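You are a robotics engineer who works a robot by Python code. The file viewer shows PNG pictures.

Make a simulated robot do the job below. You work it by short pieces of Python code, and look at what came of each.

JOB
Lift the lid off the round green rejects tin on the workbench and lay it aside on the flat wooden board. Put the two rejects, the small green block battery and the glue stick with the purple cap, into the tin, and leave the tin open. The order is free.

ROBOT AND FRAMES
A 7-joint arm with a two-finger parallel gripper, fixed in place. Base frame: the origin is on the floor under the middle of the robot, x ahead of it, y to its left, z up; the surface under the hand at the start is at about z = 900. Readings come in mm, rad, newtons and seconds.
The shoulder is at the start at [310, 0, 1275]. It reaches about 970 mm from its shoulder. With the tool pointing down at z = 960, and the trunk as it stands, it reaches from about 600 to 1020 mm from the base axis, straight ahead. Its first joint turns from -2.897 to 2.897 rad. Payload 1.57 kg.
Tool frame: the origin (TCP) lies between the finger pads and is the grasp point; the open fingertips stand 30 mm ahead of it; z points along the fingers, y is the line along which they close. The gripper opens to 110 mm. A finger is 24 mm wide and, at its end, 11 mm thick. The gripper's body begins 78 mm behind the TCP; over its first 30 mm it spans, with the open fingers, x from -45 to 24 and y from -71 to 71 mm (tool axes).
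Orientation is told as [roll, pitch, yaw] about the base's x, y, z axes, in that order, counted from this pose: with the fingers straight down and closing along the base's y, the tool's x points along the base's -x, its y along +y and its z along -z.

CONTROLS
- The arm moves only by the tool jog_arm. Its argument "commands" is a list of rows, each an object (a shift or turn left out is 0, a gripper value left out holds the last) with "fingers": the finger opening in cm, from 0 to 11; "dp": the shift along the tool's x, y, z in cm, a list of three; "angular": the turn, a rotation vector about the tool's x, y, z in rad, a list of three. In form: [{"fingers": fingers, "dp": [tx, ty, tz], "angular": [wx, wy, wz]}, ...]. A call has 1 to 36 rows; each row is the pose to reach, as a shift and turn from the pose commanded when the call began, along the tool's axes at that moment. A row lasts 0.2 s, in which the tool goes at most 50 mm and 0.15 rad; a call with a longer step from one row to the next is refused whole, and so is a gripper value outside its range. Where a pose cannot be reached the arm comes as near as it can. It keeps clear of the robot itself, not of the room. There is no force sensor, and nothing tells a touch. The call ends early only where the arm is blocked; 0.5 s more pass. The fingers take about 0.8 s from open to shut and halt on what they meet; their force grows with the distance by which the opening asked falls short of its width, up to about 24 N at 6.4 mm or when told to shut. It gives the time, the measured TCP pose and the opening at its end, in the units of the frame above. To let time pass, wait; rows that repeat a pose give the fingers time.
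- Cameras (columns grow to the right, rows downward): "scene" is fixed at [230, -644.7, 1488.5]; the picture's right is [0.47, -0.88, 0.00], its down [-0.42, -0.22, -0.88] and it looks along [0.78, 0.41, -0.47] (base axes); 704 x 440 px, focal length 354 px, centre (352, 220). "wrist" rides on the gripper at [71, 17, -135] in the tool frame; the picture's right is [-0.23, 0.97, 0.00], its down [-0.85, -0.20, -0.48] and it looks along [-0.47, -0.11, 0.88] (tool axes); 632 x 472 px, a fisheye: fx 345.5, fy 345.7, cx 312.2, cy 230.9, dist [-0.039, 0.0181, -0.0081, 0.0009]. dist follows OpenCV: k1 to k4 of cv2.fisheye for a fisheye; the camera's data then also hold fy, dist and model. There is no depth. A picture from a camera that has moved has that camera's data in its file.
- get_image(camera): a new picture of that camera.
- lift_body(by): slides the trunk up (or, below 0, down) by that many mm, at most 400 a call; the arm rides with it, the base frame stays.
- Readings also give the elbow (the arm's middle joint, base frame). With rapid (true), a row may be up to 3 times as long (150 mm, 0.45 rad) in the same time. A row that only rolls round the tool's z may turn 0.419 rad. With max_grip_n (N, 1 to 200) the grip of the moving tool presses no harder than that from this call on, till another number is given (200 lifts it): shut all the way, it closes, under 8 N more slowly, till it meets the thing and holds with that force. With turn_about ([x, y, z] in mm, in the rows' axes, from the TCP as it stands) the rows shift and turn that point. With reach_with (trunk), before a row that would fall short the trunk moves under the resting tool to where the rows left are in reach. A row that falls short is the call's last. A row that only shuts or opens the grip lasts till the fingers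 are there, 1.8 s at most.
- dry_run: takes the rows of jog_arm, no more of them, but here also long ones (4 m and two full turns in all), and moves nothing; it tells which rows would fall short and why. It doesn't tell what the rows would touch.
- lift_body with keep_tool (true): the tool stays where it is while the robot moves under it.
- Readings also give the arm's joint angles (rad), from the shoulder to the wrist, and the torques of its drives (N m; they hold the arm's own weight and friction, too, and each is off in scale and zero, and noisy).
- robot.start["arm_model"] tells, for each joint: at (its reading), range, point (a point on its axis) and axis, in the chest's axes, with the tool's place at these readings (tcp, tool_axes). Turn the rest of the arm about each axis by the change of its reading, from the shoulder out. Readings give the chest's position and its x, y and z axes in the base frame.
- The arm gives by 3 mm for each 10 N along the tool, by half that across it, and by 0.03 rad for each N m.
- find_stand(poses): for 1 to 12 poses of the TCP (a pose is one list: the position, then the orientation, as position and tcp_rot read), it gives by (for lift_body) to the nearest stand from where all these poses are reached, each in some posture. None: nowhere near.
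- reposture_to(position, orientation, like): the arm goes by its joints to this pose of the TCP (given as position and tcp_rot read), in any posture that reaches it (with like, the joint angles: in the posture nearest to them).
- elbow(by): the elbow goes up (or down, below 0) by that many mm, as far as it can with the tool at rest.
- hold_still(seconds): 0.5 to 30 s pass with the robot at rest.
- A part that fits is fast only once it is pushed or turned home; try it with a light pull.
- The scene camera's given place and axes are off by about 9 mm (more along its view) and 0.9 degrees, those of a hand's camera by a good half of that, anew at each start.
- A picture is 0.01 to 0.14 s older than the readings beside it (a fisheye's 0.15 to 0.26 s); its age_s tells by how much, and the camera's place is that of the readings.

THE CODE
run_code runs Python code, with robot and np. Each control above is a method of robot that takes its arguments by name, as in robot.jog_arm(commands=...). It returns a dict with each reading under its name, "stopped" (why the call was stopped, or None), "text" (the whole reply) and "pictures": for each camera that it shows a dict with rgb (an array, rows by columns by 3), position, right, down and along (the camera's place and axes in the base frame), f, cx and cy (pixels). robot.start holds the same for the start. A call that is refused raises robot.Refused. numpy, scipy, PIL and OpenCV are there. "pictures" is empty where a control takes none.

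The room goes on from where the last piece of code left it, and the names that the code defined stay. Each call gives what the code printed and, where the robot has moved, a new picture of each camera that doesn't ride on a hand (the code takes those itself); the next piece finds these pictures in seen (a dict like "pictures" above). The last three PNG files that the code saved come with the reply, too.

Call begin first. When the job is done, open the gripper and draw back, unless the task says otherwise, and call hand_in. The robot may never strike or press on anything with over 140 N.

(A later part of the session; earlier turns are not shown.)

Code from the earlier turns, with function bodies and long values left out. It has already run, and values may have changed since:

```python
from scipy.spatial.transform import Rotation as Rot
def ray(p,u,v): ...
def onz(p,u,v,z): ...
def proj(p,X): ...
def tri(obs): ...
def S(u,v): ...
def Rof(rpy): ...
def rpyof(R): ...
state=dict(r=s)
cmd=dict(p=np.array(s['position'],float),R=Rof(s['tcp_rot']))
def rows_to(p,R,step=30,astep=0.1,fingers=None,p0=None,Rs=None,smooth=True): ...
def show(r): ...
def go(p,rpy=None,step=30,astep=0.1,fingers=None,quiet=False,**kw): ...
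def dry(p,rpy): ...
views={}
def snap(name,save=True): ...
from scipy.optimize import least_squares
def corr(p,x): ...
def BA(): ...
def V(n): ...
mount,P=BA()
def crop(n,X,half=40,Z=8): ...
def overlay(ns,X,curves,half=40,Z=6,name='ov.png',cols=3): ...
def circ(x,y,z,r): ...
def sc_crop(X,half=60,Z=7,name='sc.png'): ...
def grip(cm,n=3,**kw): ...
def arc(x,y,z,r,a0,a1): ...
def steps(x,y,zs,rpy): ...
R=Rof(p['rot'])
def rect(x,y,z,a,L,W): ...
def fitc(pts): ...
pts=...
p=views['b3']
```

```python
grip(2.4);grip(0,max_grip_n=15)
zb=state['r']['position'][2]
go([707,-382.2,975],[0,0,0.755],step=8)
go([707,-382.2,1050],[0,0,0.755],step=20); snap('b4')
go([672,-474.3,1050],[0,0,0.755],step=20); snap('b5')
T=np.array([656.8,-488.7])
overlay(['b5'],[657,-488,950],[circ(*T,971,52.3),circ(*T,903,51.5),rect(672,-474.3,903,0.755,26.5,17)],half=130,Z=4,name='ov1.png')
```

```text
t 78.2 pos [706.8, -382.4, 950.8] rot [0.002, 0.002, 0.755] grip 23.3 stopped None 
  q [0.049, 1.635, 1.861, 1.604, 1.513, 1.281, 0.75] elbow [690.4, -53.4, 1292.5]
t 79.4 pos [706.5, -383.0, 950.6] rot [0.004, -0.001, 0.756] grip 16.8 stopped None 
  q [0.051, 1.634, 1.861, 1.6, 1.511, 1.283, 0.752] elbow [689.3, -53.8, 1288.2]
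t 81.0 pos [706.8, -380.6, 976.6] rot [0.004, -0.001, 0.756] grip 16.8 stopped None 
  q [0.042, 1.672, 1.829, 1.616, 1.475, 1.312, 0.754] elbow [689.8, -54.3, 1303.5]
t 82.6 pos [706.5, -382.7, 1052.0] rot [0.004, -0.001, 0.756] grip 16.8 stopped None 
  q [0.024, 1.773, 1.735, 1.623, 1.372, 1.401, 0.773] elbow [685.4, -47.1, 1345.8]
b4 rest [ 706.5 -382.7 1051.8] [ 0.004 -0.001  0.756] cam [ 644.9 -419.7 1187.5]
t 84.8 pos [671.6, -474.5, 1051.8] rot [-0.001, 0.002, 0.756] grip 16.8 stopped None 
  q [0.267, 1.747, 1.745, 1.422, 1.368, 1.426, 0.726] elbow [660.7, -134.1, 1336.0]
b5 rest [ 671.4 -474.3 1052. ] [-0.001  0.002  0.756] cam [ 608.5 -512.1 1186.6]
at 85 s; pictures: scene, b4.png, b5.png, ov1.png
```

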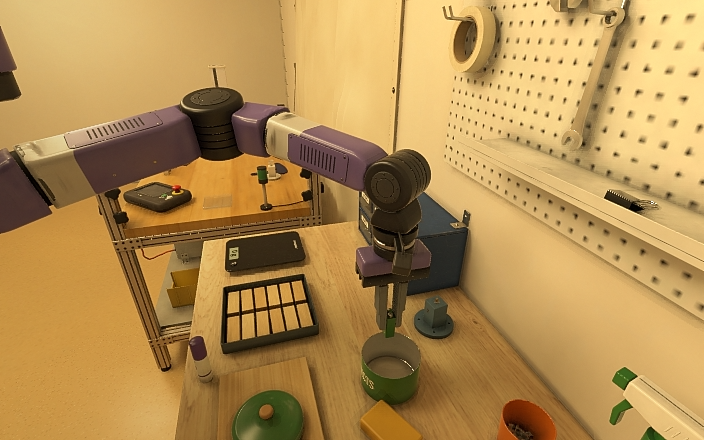

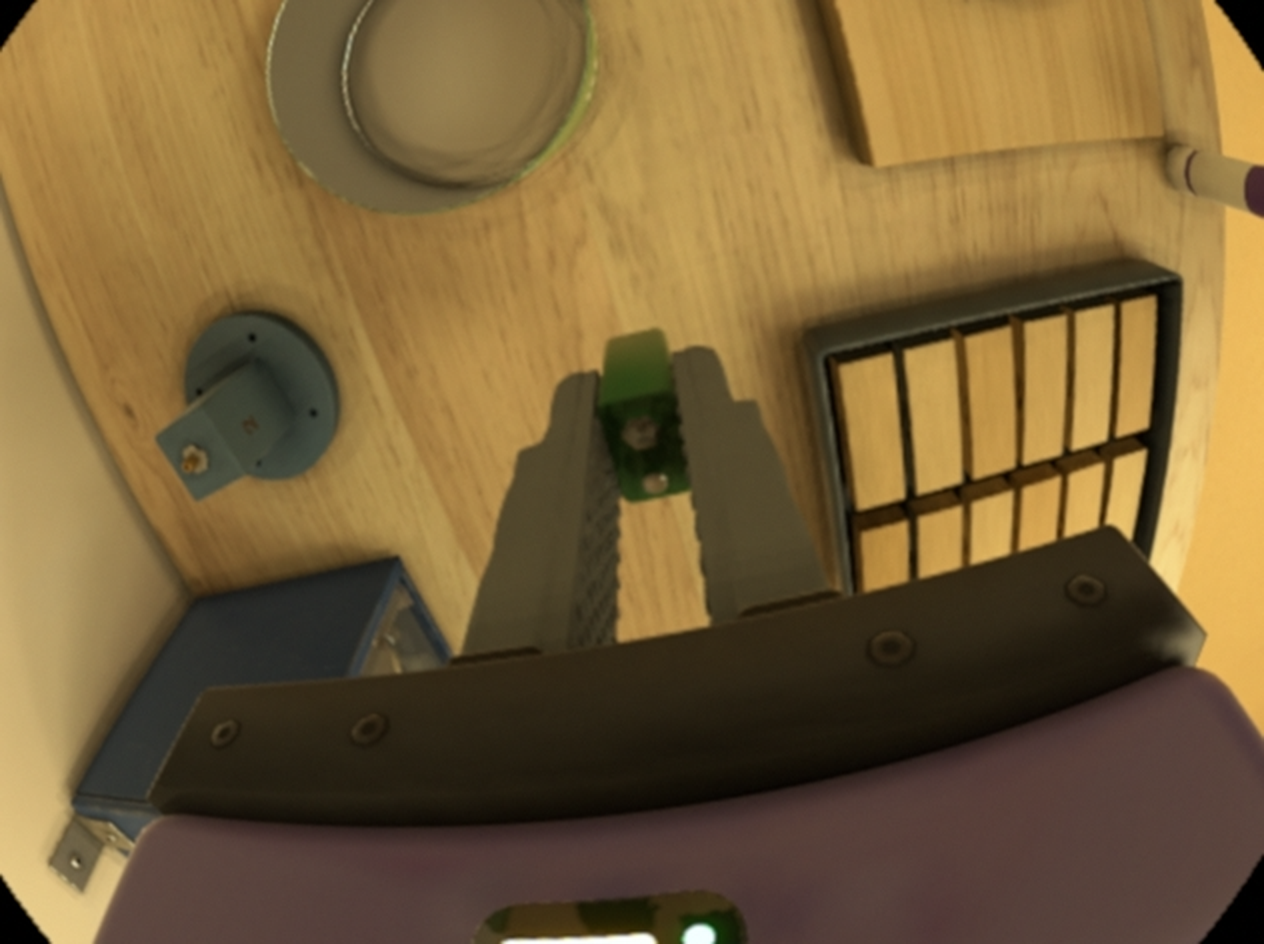

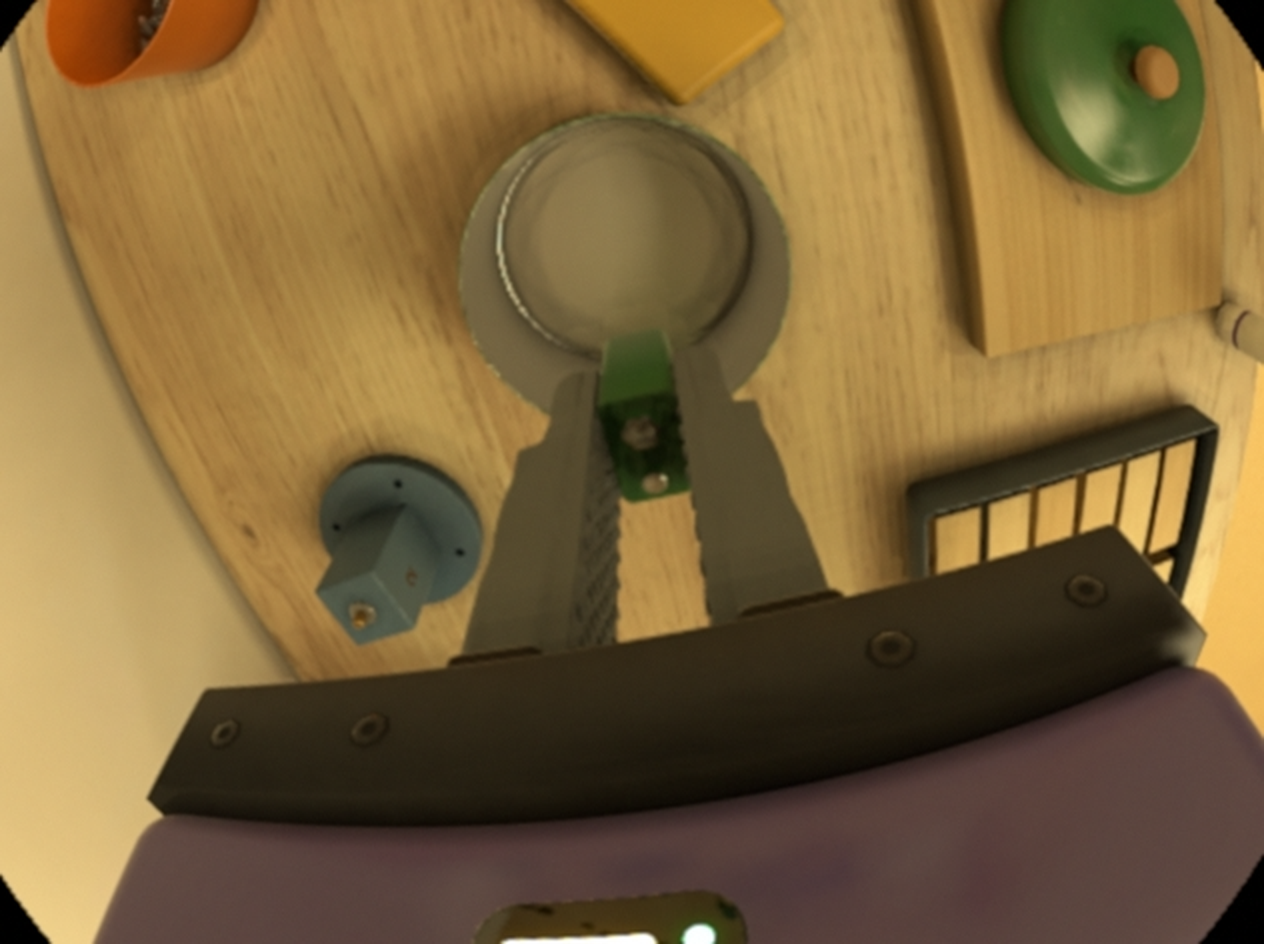

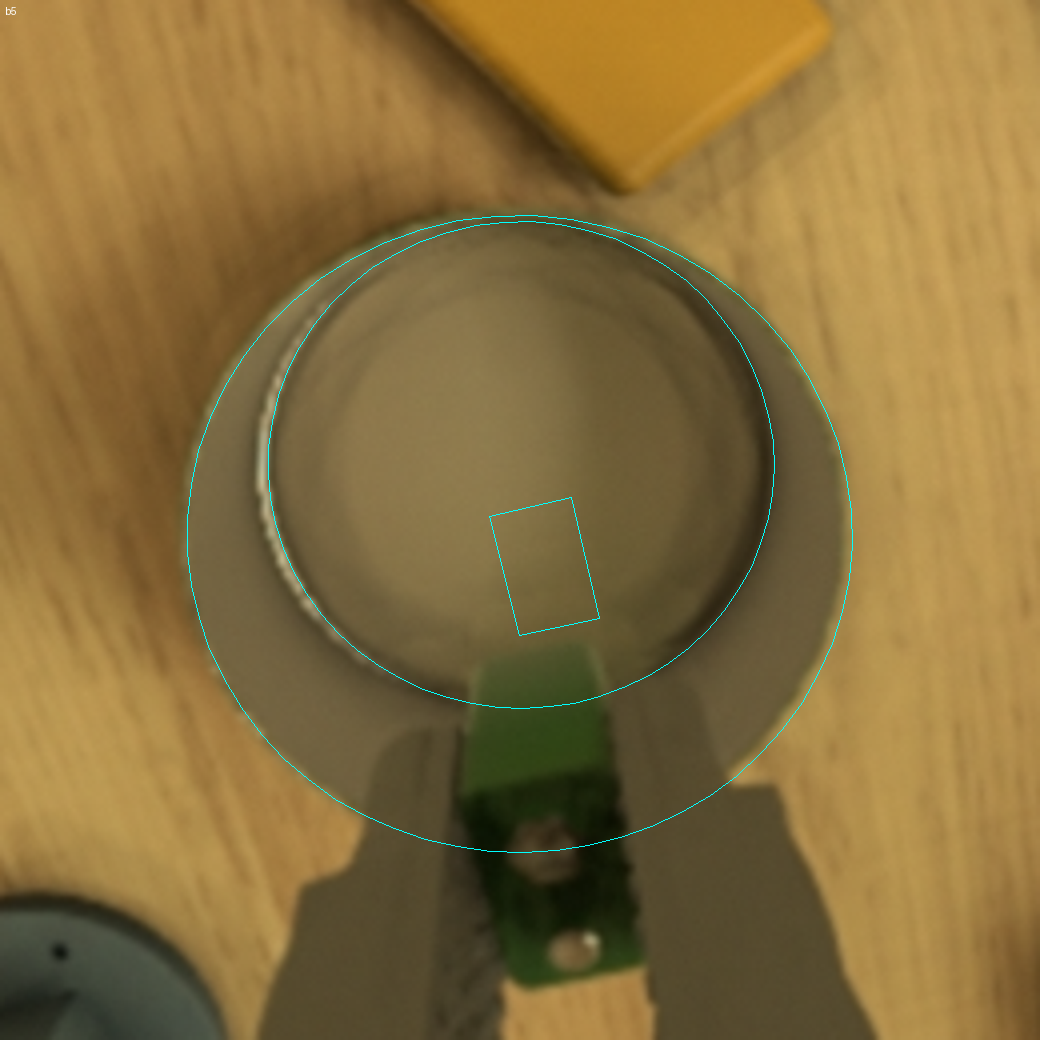

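```python
go([672,-474.3,1000],[0,0,0.755],step=14)
go([672,-474.3,962],[0,0,0.755],step=8)
steps(672,-474.3,[957,954.5,952.5,951,949.5],[0,0,0.755]); snap('b6')
```

```text
t 86.8 pos [670.6, -473.2, 1002.0] rot [-0.001, 0.002, 0.756] grip 16.8 stopped None 
  q [0.274, 1.681, 1.796, 1.424, 1.428, 1.365, 0.716] elbow [668.3, -137.9, 1313.1]
t 88.5 pos [670.4, -473.5, 962.7] rot [-0.001, 0.002, 0.756] grip 16.8 stopped None 
  q [0.283, 1.627, 1.834, 1.41, 1.471, 1.316, 0.712] elbow [666.5, -140.2, 1286.5]
957 [671.6, -474.4, 958.1] [-0.07, 21.29, -10.07, 0.35, -0.27, 0.06, 0.14] 16.8
954.5 [670.7, -473.6, 956.8] [-0.07, 21.35, -10.5, 0.01, -0.18, 0.08, 0.17] 16.8
952.5 [671.8, -474.4, 954.3] [0.28, 20.71, -9.9, 0.55, -0.21, 0.0, 0.12] 16.8
951 [671.5, -474.5, 954.3] [0.59, 19.3, -9.04, 0.7, -0.33, -0.04, 0.18] 16.8
949.5 [672.6, -474.5, 954.5] [0.04, 18.83, -8.1, 0.49, -0.04, -0.17, 0.11] 16.8
b6 rest [ 672.7 -474.6  954.5] [0.001 0.001 0.756] cam [ 607.6 -512.4 1088.6]
at 94 s; pictures: scene, b6.png
```

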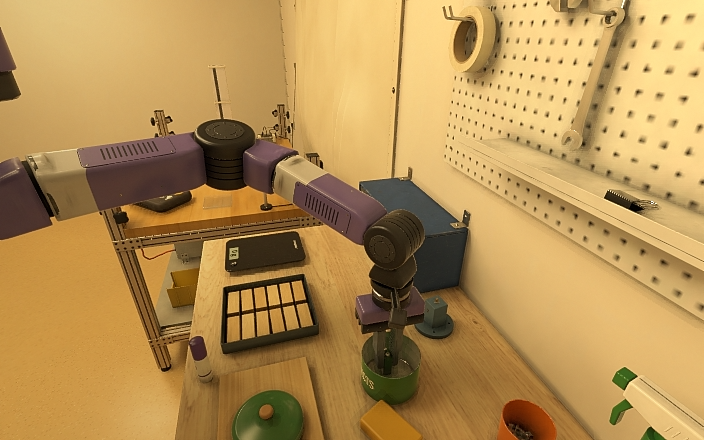

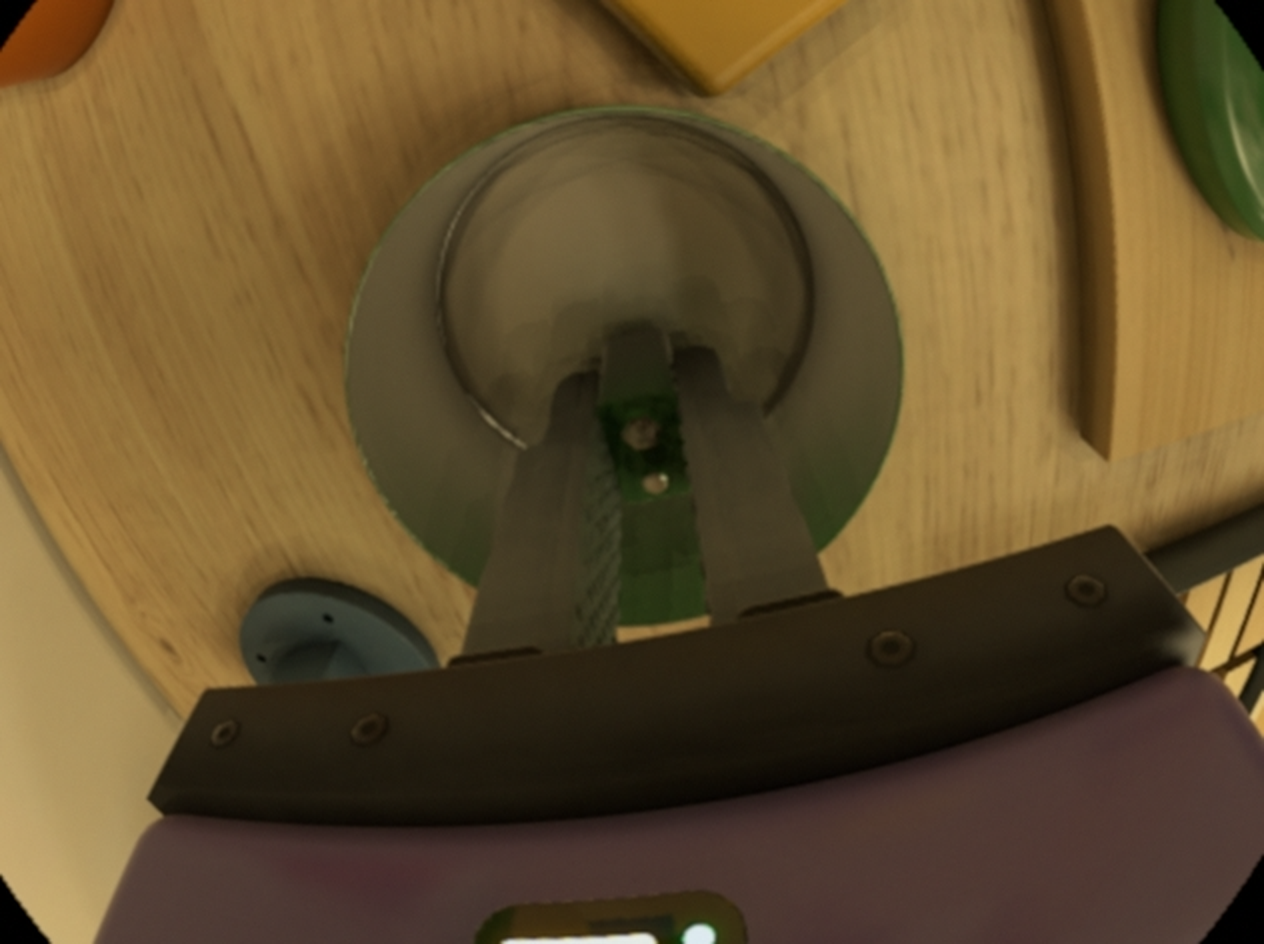

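```python
steps(672,-474.3,[952.3],[0,0,0.755])
grip(2.7,n=4)
go([672,-474.3,990],[0,0,0.755],step=7)
go([672,-474.3,1070],[0,0,0.755],step=20); snap('b7')
for yaw in (0,0.4,0.755,-0.4):
    print(yaw,robot.find_stand(poses=[[494,-184,1080,0,0,yaw],[494,-184,965,0,0,yaw],[644,-500,965,0,0,0.755],[644,-500,1080,0,0,0.755]])['text'])
```

```text
952.3 [672.8, -474.2, 954.9] [-0.22, 20.91, -10.12, 0.2, -0.2, 0.05, 0.11] 16.8
t 96.5 pos [672.0, -473.9, 955.6] rot [0.001, 0.001, 0.756] grip 26.8 stopped None 
  q [0.286, 1.614, 1.843, 1.401, 1.478, 1.309, 0.716] elbow [669.0, -139.3, 1283.6]
t 98.6 pos [671.8, -473.6, 992.5] rot [0.001, 0.001, 0.756] grip 26.8 stopped None 
  q [0.274, 1.667, 1.805, 1.421, 1.436, 1.354, 0.717] elbow [667.5, -137.1, 1302.9]
t 100.2 pos [670.3, -472.7, 1071.6] rot [0.001, 0.001, 0.756] grip 26.8 stopped None 
  q [0.26, 1.773, 1.721, 1.426, 1.347, 1.452, 0.728] elbow [663.2, -131.1, 1348.4]
b7 rest [ 670.2 -472.7 1071.3] [0.001 0.001 0.756] cam [ 607.9 -511.5 1207.3]
0 by: -200.0
0.4 by: -200.0
0.755 by: -200.0
-0.4 by: -200.0
at 101 s; pictures: scene, b7.png
```

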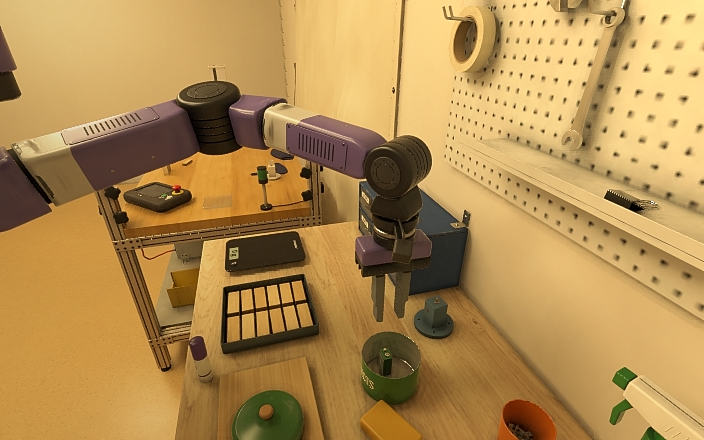

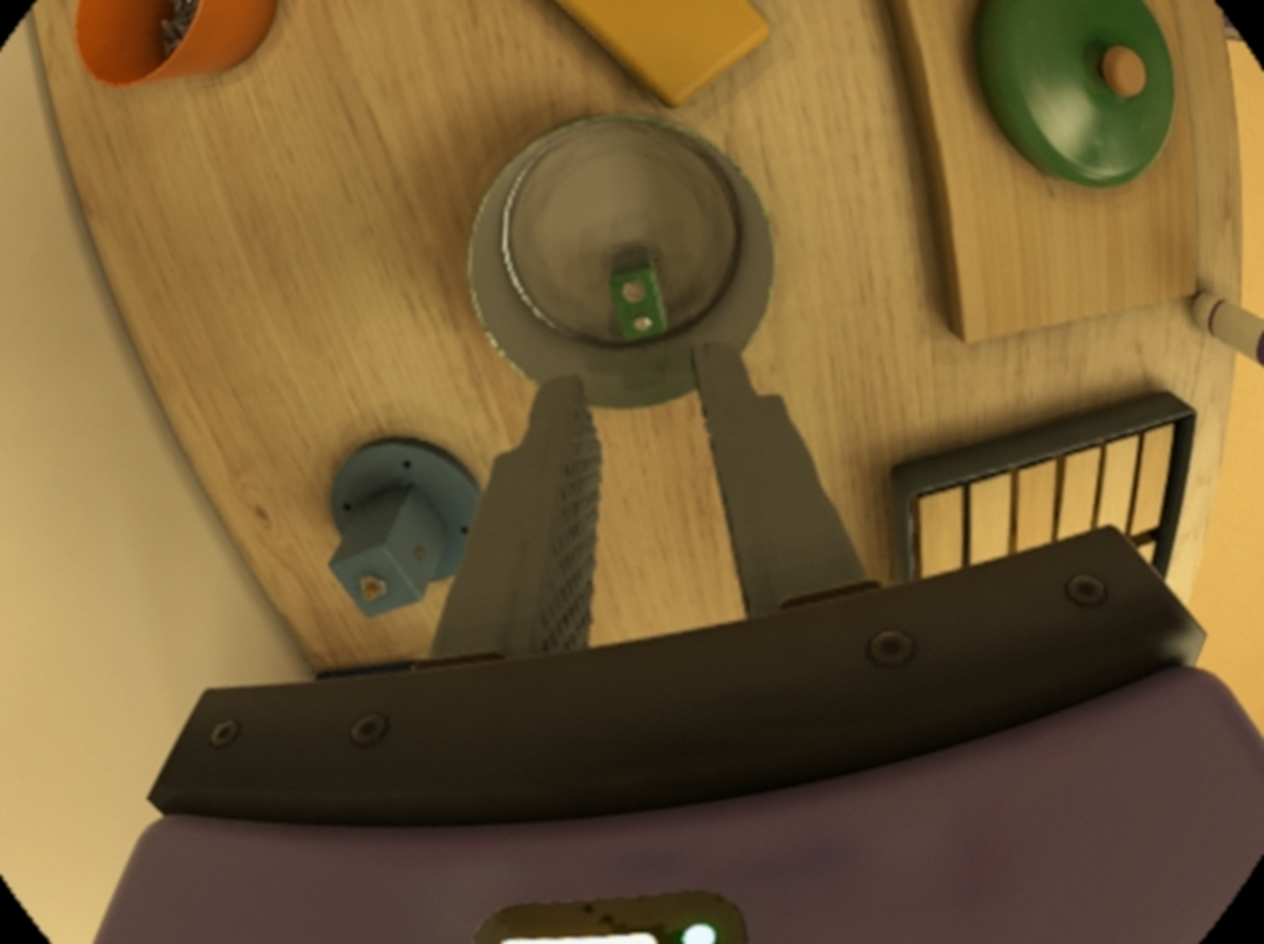

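```python
go([600,-330,1090],[0,0,0.4],step=30,fingers=6.0)
r=robot.lift_body(by=150,keep_tool=True);print(r['text']);state['r']=r
def path_rows(pts,step=30):
    out=[]
    R=cmd['R']
    for p,rpy in pts:
        out.append(dict(dp=[float(a) for a in R.T@(np.array(p)-cmd['p'])/10],angular=[float(a) for a in Rot.from_matrix(R.T@Rof(rpy)).as_rotvec()]))
    return out
print(robot.dry_run(commands=path_rows([([520,-215,1060],[0,0,0.4]),([494,-184,1045],[0,0,0.4]),([494,-184,965],[0,0,0.4]),([494,-184,1030],[0,0,0.4]),([580,-270,1080],[0,0,0.5]),([644,-500,1080],[0,0,0.755]),([644,-500,965],[0,0,0.755])]))['text'])
```

```text
t 103.2 pos [600.0, -331.1, 1092.0] rot [-0.002, 0.004, 0.398] grip 59.9 stopped None 
  q [-0.098, 1.861, 1.614, 2.04, 1.328, 1.4, 0.826] elbow [679.5, 0.9, 1381.6]
clock: 106.0
position: [600.1, -332.2, 1090.5]
tcp_rot: [-0.002, 0.004, 0.398]
grip_width: 59.9
joint angles: [-0.037, 1.658, 1.89, 2.021, 1.632, 1.243, 0.761]
joint torques: [-0.61, 17.38, -10.39, 2.02, -0.23, 0.08, 0.11]
elbow: [690.1, -20.8, 1443.5]
trunk travel left (down, up): [-600.0, 10.0]
chest position: [310.2, -1.4, 1424.0]
chest axes: [[1.0, 0.0, -0.0007], [0.0, 1.0, 0.0002], [0.0007, -0.0002, 1.0]]
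every row is in reach
at 106 s; pictures: scene
```

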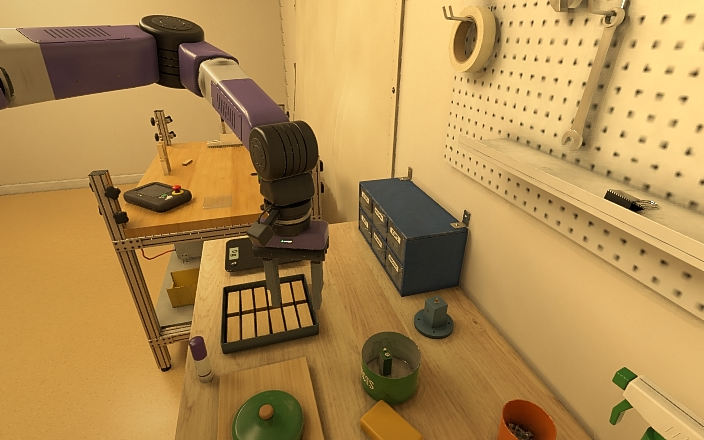

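```python
go([525,-220,1065],[0,0,0.4],step=22); snap('g1')
go([494.3,-183.7,1048],[0,0,0.4],step=12); snap('g2')
g=P['gcap']
overlay(['g1','g2','l1','l3','v9','v8'],g-[0,0,40],[circ(g[0],g[1],993,12.5),circ(g[0],g[1],955,12.5),circ(g[0],g[1],901,12.5)],half=55,Z=5,name='ov2.png')
```

```text
t 108.3 pos [523.4, -220.8, 1067.5] rot [-0.003, 0.004, 0.398] grip 59.9 stopped None 
  q [-0.218, 1.648, 2.018, 2.423, 1.868, 1.218, 0.503] elbow [689.9, 49.1, 1436.4]
g1 rest [ 524.7 -221.1 1067.8] [-0.002  0.004  0.398] cam [ 452.8 -235.4 1202.9]
t 110.4 pos [494.0, -185.0, 1050.1] rot [-0.002, 0.004, 0.398] grip 59.9 stopped None 
  q [-0.262, 1.606, 2.108, 2.534, 2.009, 1.241, 0.403] elbow [689.3, 68.6, 1420.2]
g2 rest [ 494.2 -185.1 1050.1] [-0.002  0.004  0.398] cam [ 422.  -198.4 1186.3]
at 111 s; pictures: scene, g1.png, g2.png, ov2.png
```

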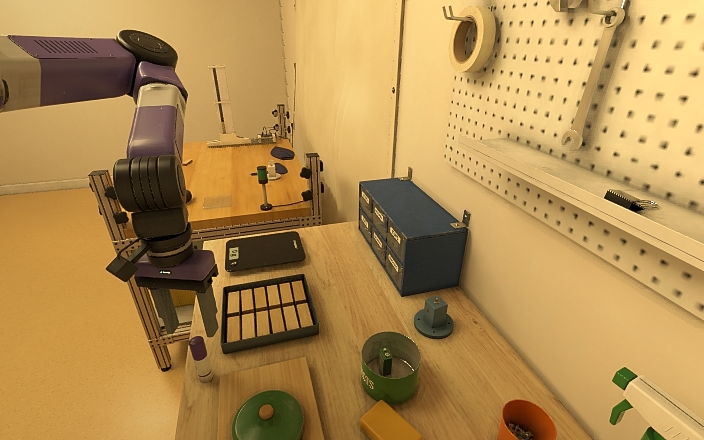

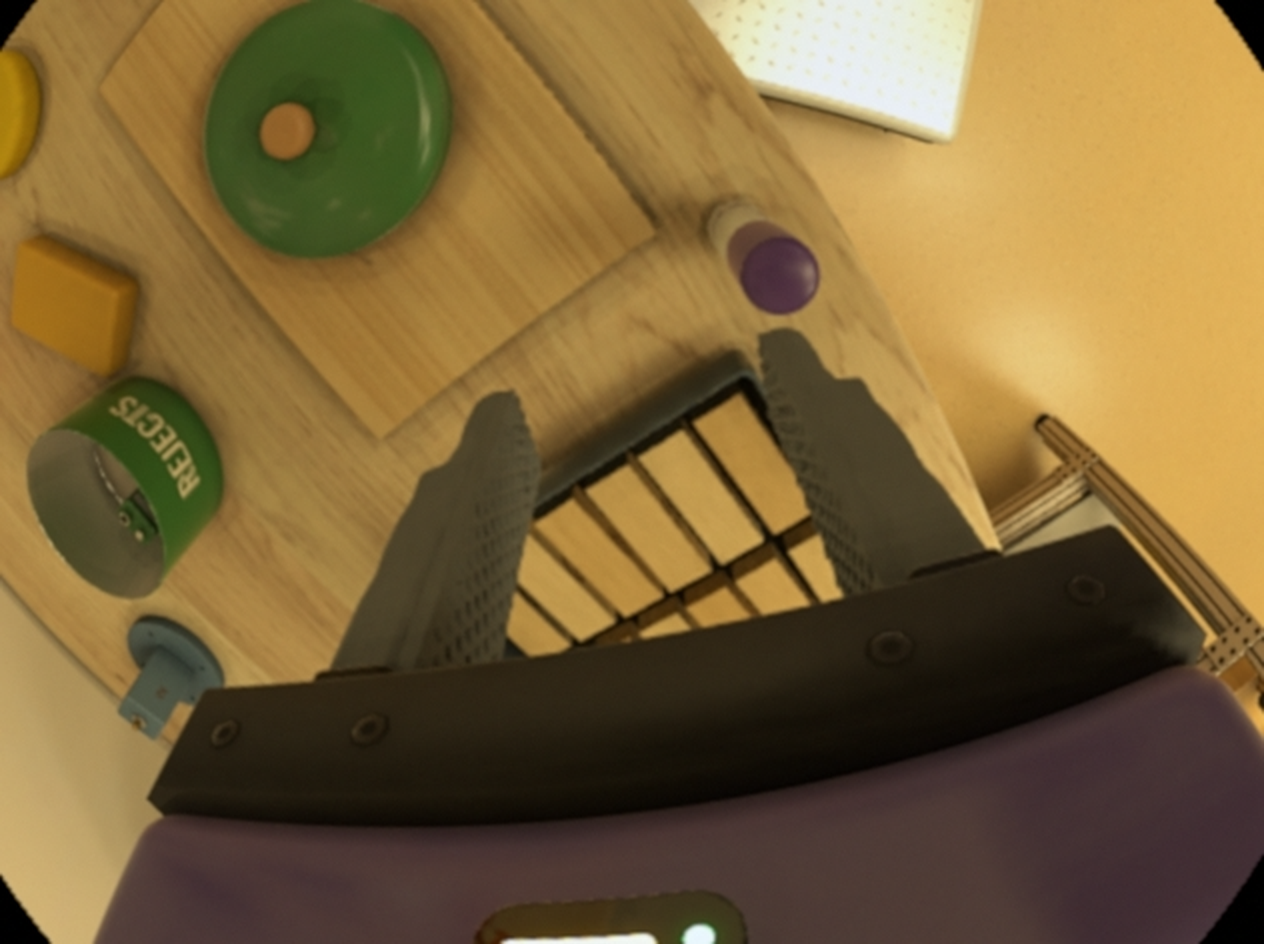

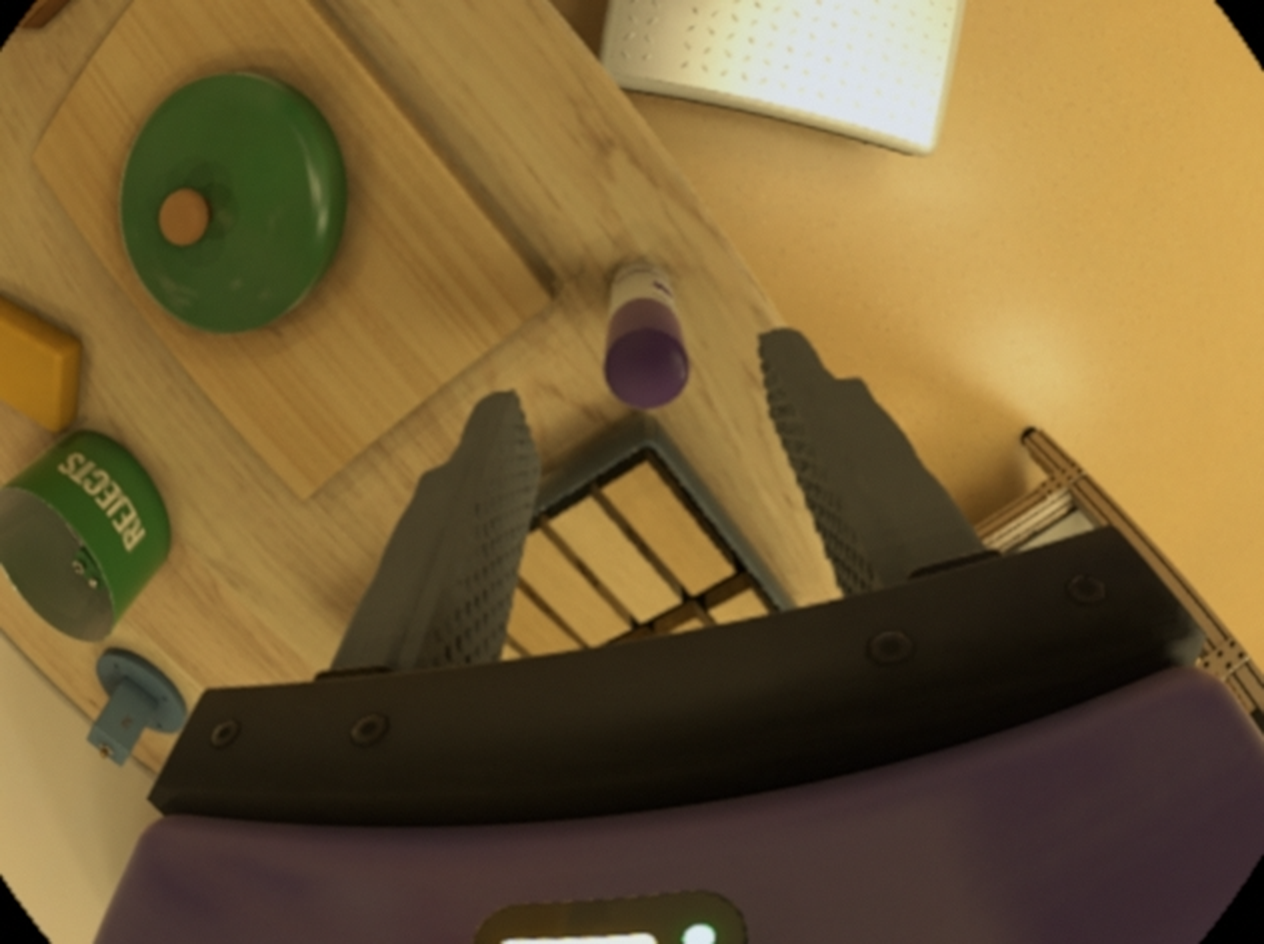

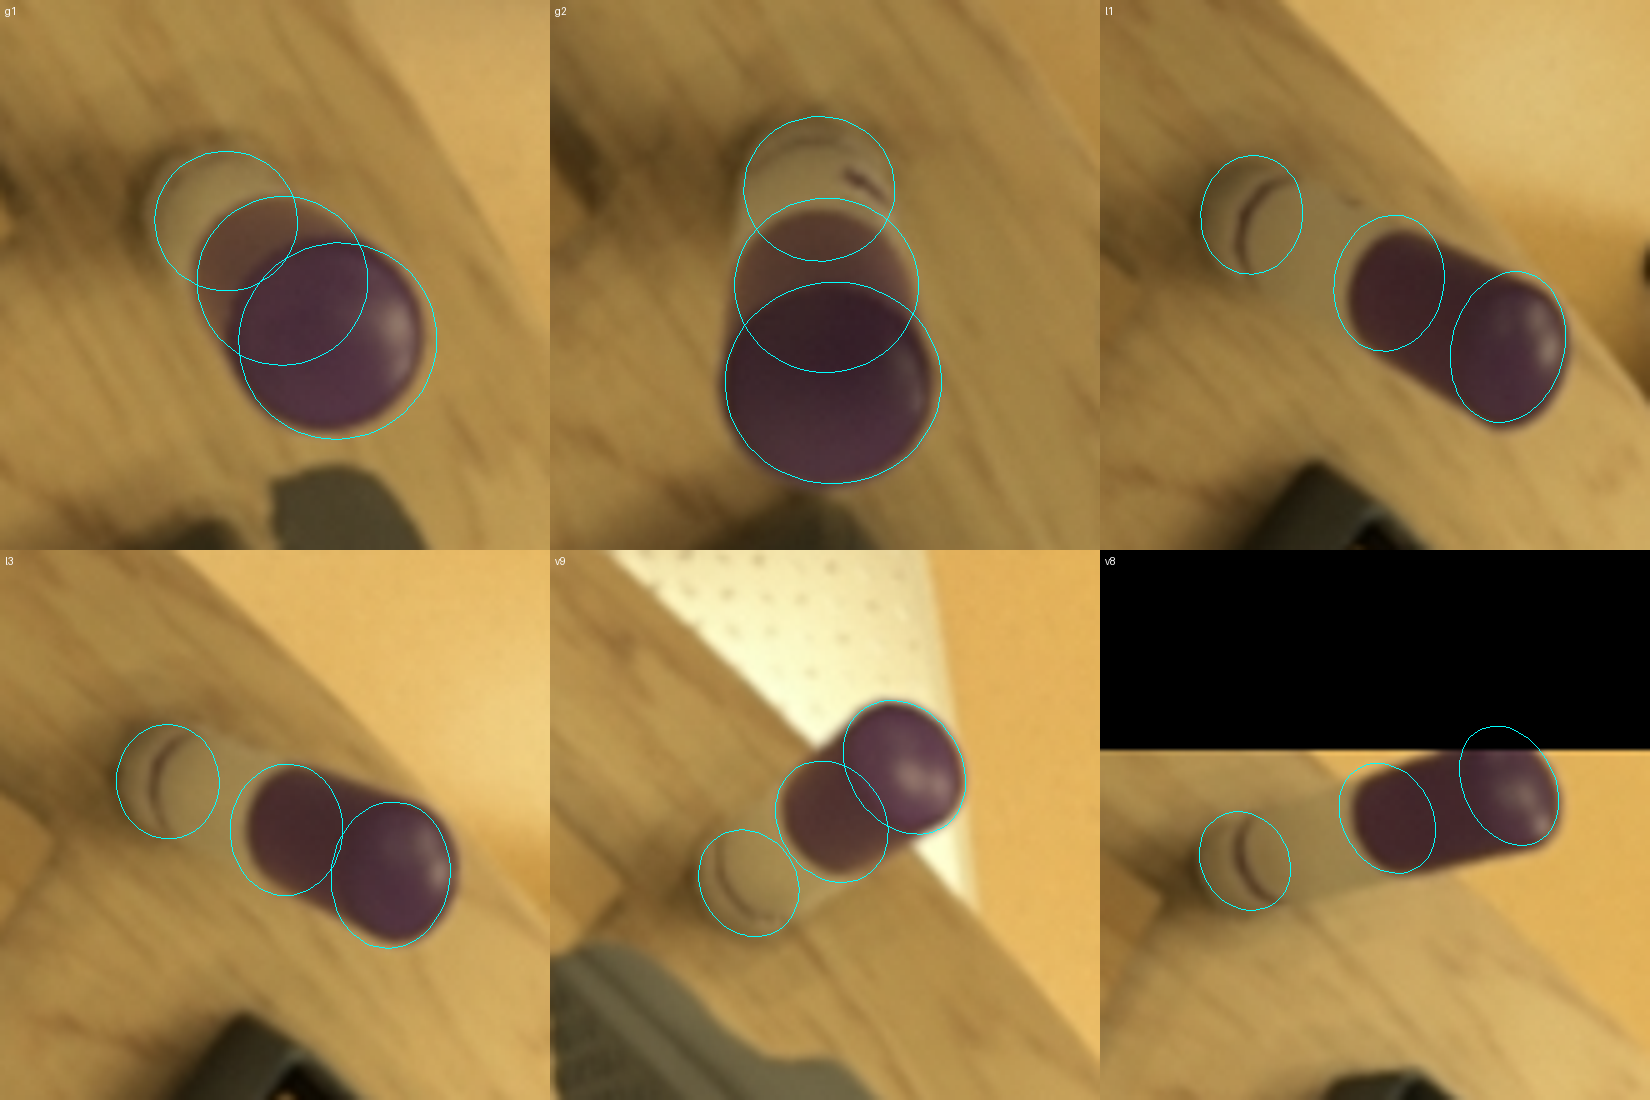

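```python
go([494.6,-184,966],[0,0,0.4],step=10); snap('g3')
p=V('g3');R=Rof(p['rot'])
overlay(['g3'],g-[0,0,10],[circ(494.3,-184.4,993,12.5),circ(494.3,-184.4,959,12.5),circ(494.3,-184.4,901,12.5),np.array([p['tcp']+R@[x,0,-25] for x in (-20,20)])],half=110,Z=4,name='ov2.png')
sc_crop([494,-184,970],half=55,Z=8);
```

```text
t 113.5 pos [496.2, -185.4, 968.7] rot [-0.002, 0.004, 0.398] grip 59.9 stopped None 
  q [-0.239, 1.454, 2.29, 2.393, 2.213, 1.201, 0.419] elbow [680.0, 60.9, 1351.8]
g3 rest [ 496.  -185.5  968.8] [-0.002  0.004  0.398] cam [ 421.9 -198.5 1105.3]
at 114 s; pictures: scene, g3.png, ov2.png, sc.png
```

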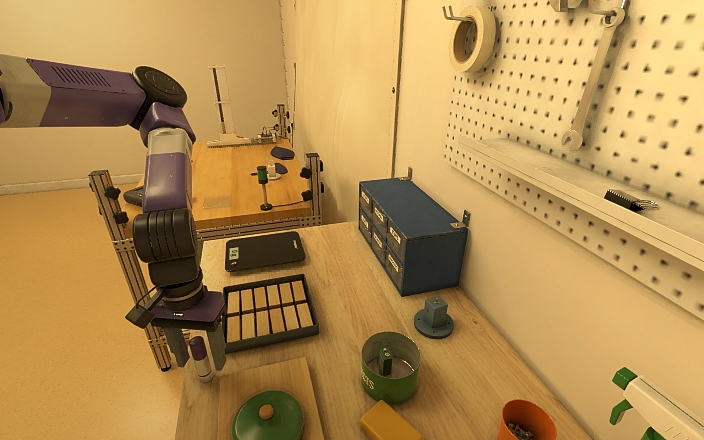

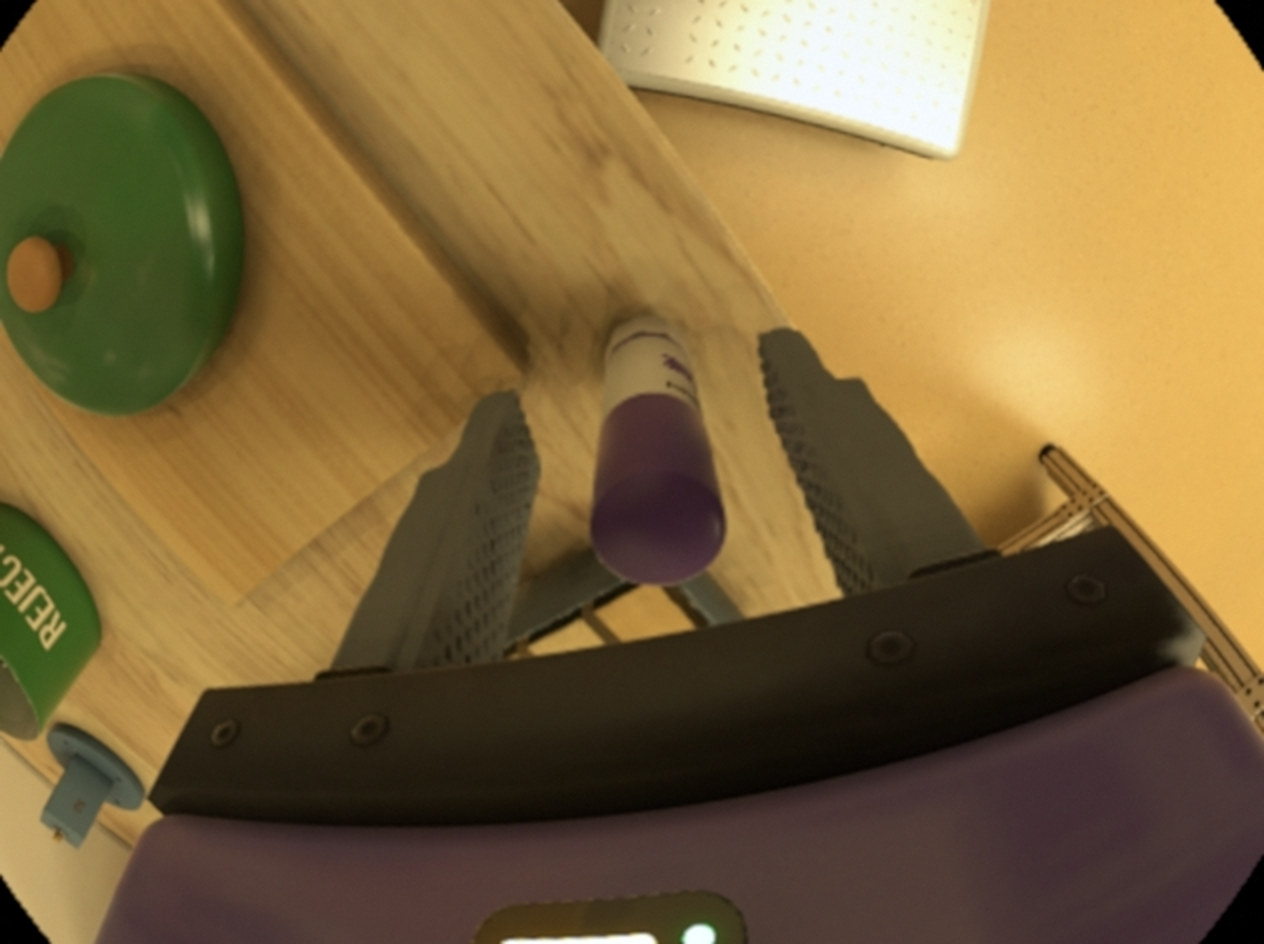

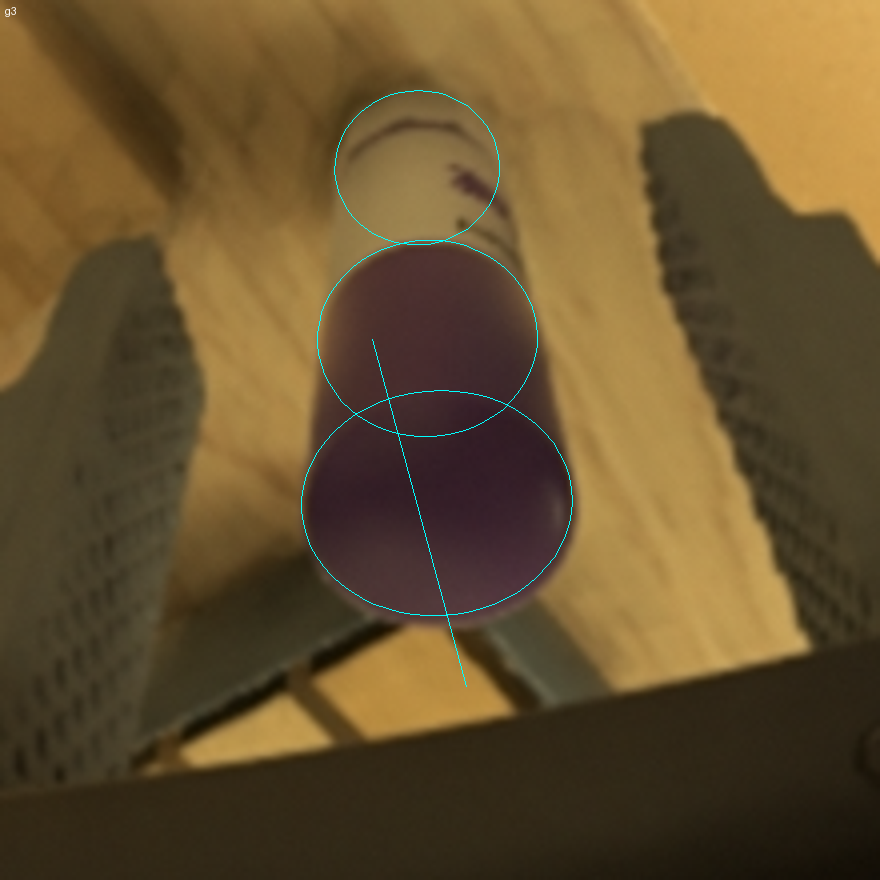

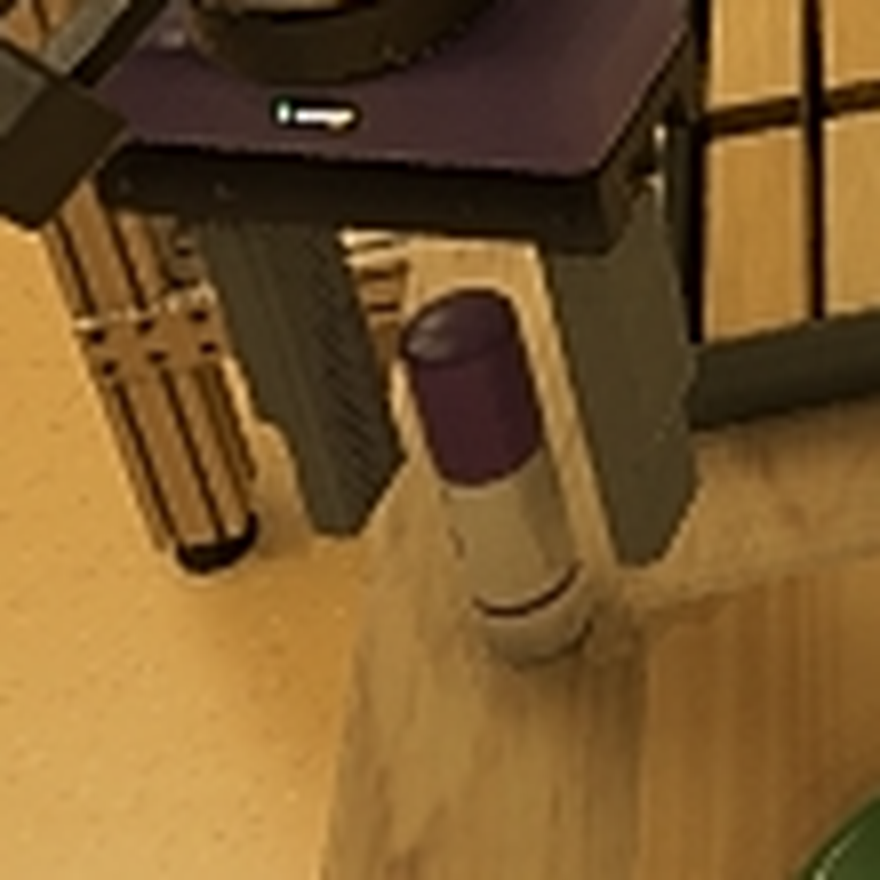

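```python
go([494.2,-183.1,966],[0,0,0.4],step=3)
grip(3.3);grip(0,max_grip_n=15); snap('g4',False)
go([494.2,-183.1,985],[0,0,0.4],step=6)
go([500,-189,1040],[0,0,0.4],step=14); snap('g5')
sc_crop([494,-184,1000],half=60,Z=7);
```

```text
t 114.4 pos [493.6, -184.9, 967.5] rot [-0.002, 0.004, 0.398] grip 59.9 stopped None 
  q [-0.239, 1.452, 2.29, 2.396, 2.215, 1.203, 0.417] elbow [680.0, 60.9, 1351.8]
t 116.0 pos [493.4, -185.0, 967.2] rot [-0.001, -0.002, 0.4] grip 32.7 stopped None 
  q [-0.236, 1.452, 2.29, 2.396, 2.217, 1.208, 0.414] elbow [681.7, 60.9, 1353.8]
t 117.4 pos [494.7, -185.2, 969.6] rot [-0.001, 0.0, 0.4] grip 24.1 stopped None 
  q [-0.236, 1.454, 2.288, 2.395, 2.211, 1.206, 0.417] elbow [683.6, 56.8, 1355.3]
g4 rest [ 494.7 -185.2  969.6] [-0.001  0.     0.4  ] cam [ 421.3 -197.9 1103.8]
t 119.4 pos [494.8, -183.0, 986.7] rot [-0.001, 0.0, 0.4] grip 24.1 stopped None 
  q [-0.243, 1.487, 2.255, 2.431, 2.173, 1.216, 0.412] elbow [682.8, 60.3, 1367.4]
t 121.1 pos [499.8, -189.3, 1042.6] rot [-0.001, 0.0, 0.4] grip 24.1 stopped None 
  q [-0.251, 1.595, 2.121, 2.499, 2.014, 1.232, 0.424] elbow [684.0, 60.9, 1415.6]
g5 rest [ 499.8 -189.3 1042.5] [-0.001  0.     0.4  ] cam [ 428.9 -203.3 1177.6]
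at 122 s; pictures: scene, g5.png, sc.png
```

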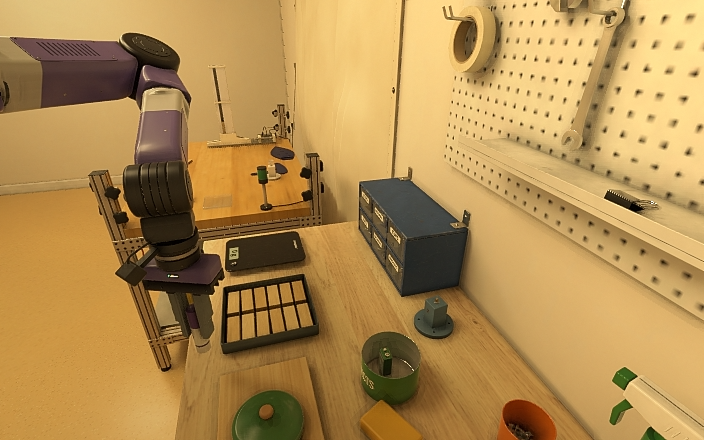

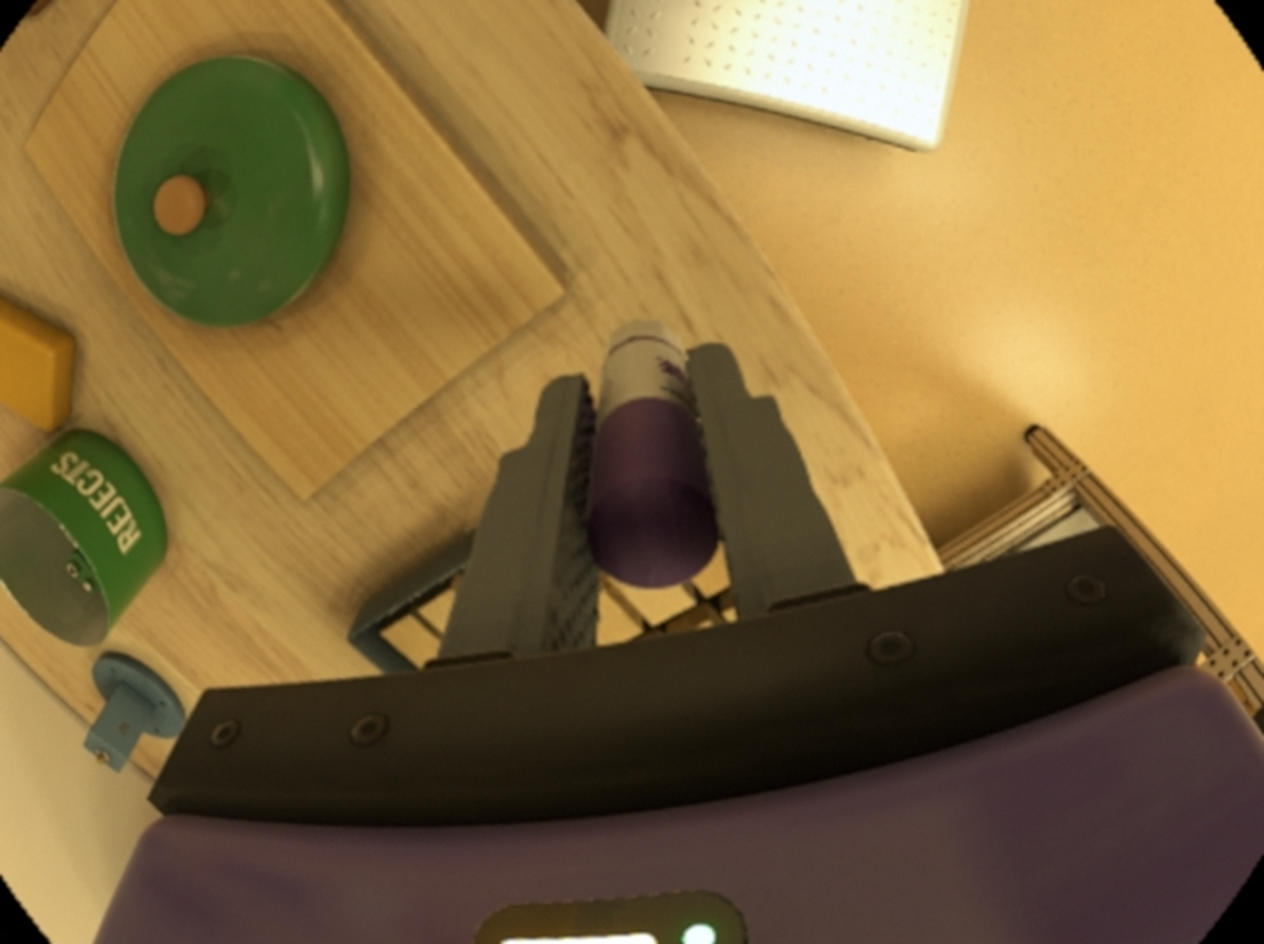

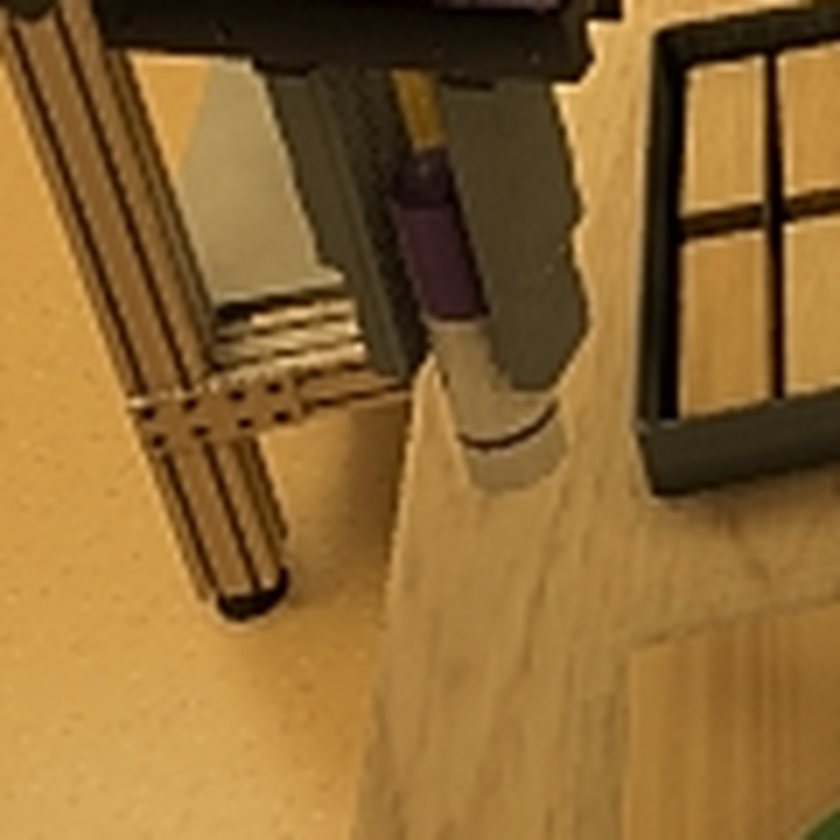

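```python
go([580,-280,1085],[0,0,0.5],step=22)
go([645.3,-499.5,1080],[0,0,0.755],step=25); snap('g6')
overlay(['g6'],[657,-488,950],[circ(*T,971,52.3),circ(*T,904,51.5),rect(672,-474.3,948,0.755,26.5,17),circ(645.3,-499.5,904,12.5)],half=130,Z=4,name='ov1.png')
```

```text
t 123.6 pos [579.1, -280.4, 1088.7] rot [-0.002, 0.0, 0.502] grip 24.1 stopped None 
  q [-0.143, 1.67, 1.916, 2.192, 1.695, 1.232, 0.585] elbow [690.0, 17.9, 1451.7]
t 126.9 pos [647.7, -498.8, 1083.7] rot [0.004, -0.001, 0.752] grip 24.1 stopped None 
  q [0.361, 1.564, 1.833, 1.351, 1.52, 1.318, 0.684] elbow [651.6, -170.6, 1410.9]
g6 rest [ 647.4 -498.8 1083.6] [ 0.004 -0.003  0.752] cam [ 585.1 -537.4 1217.8]
at 127 s; pictures: scene, g6.png, ov1.png
```

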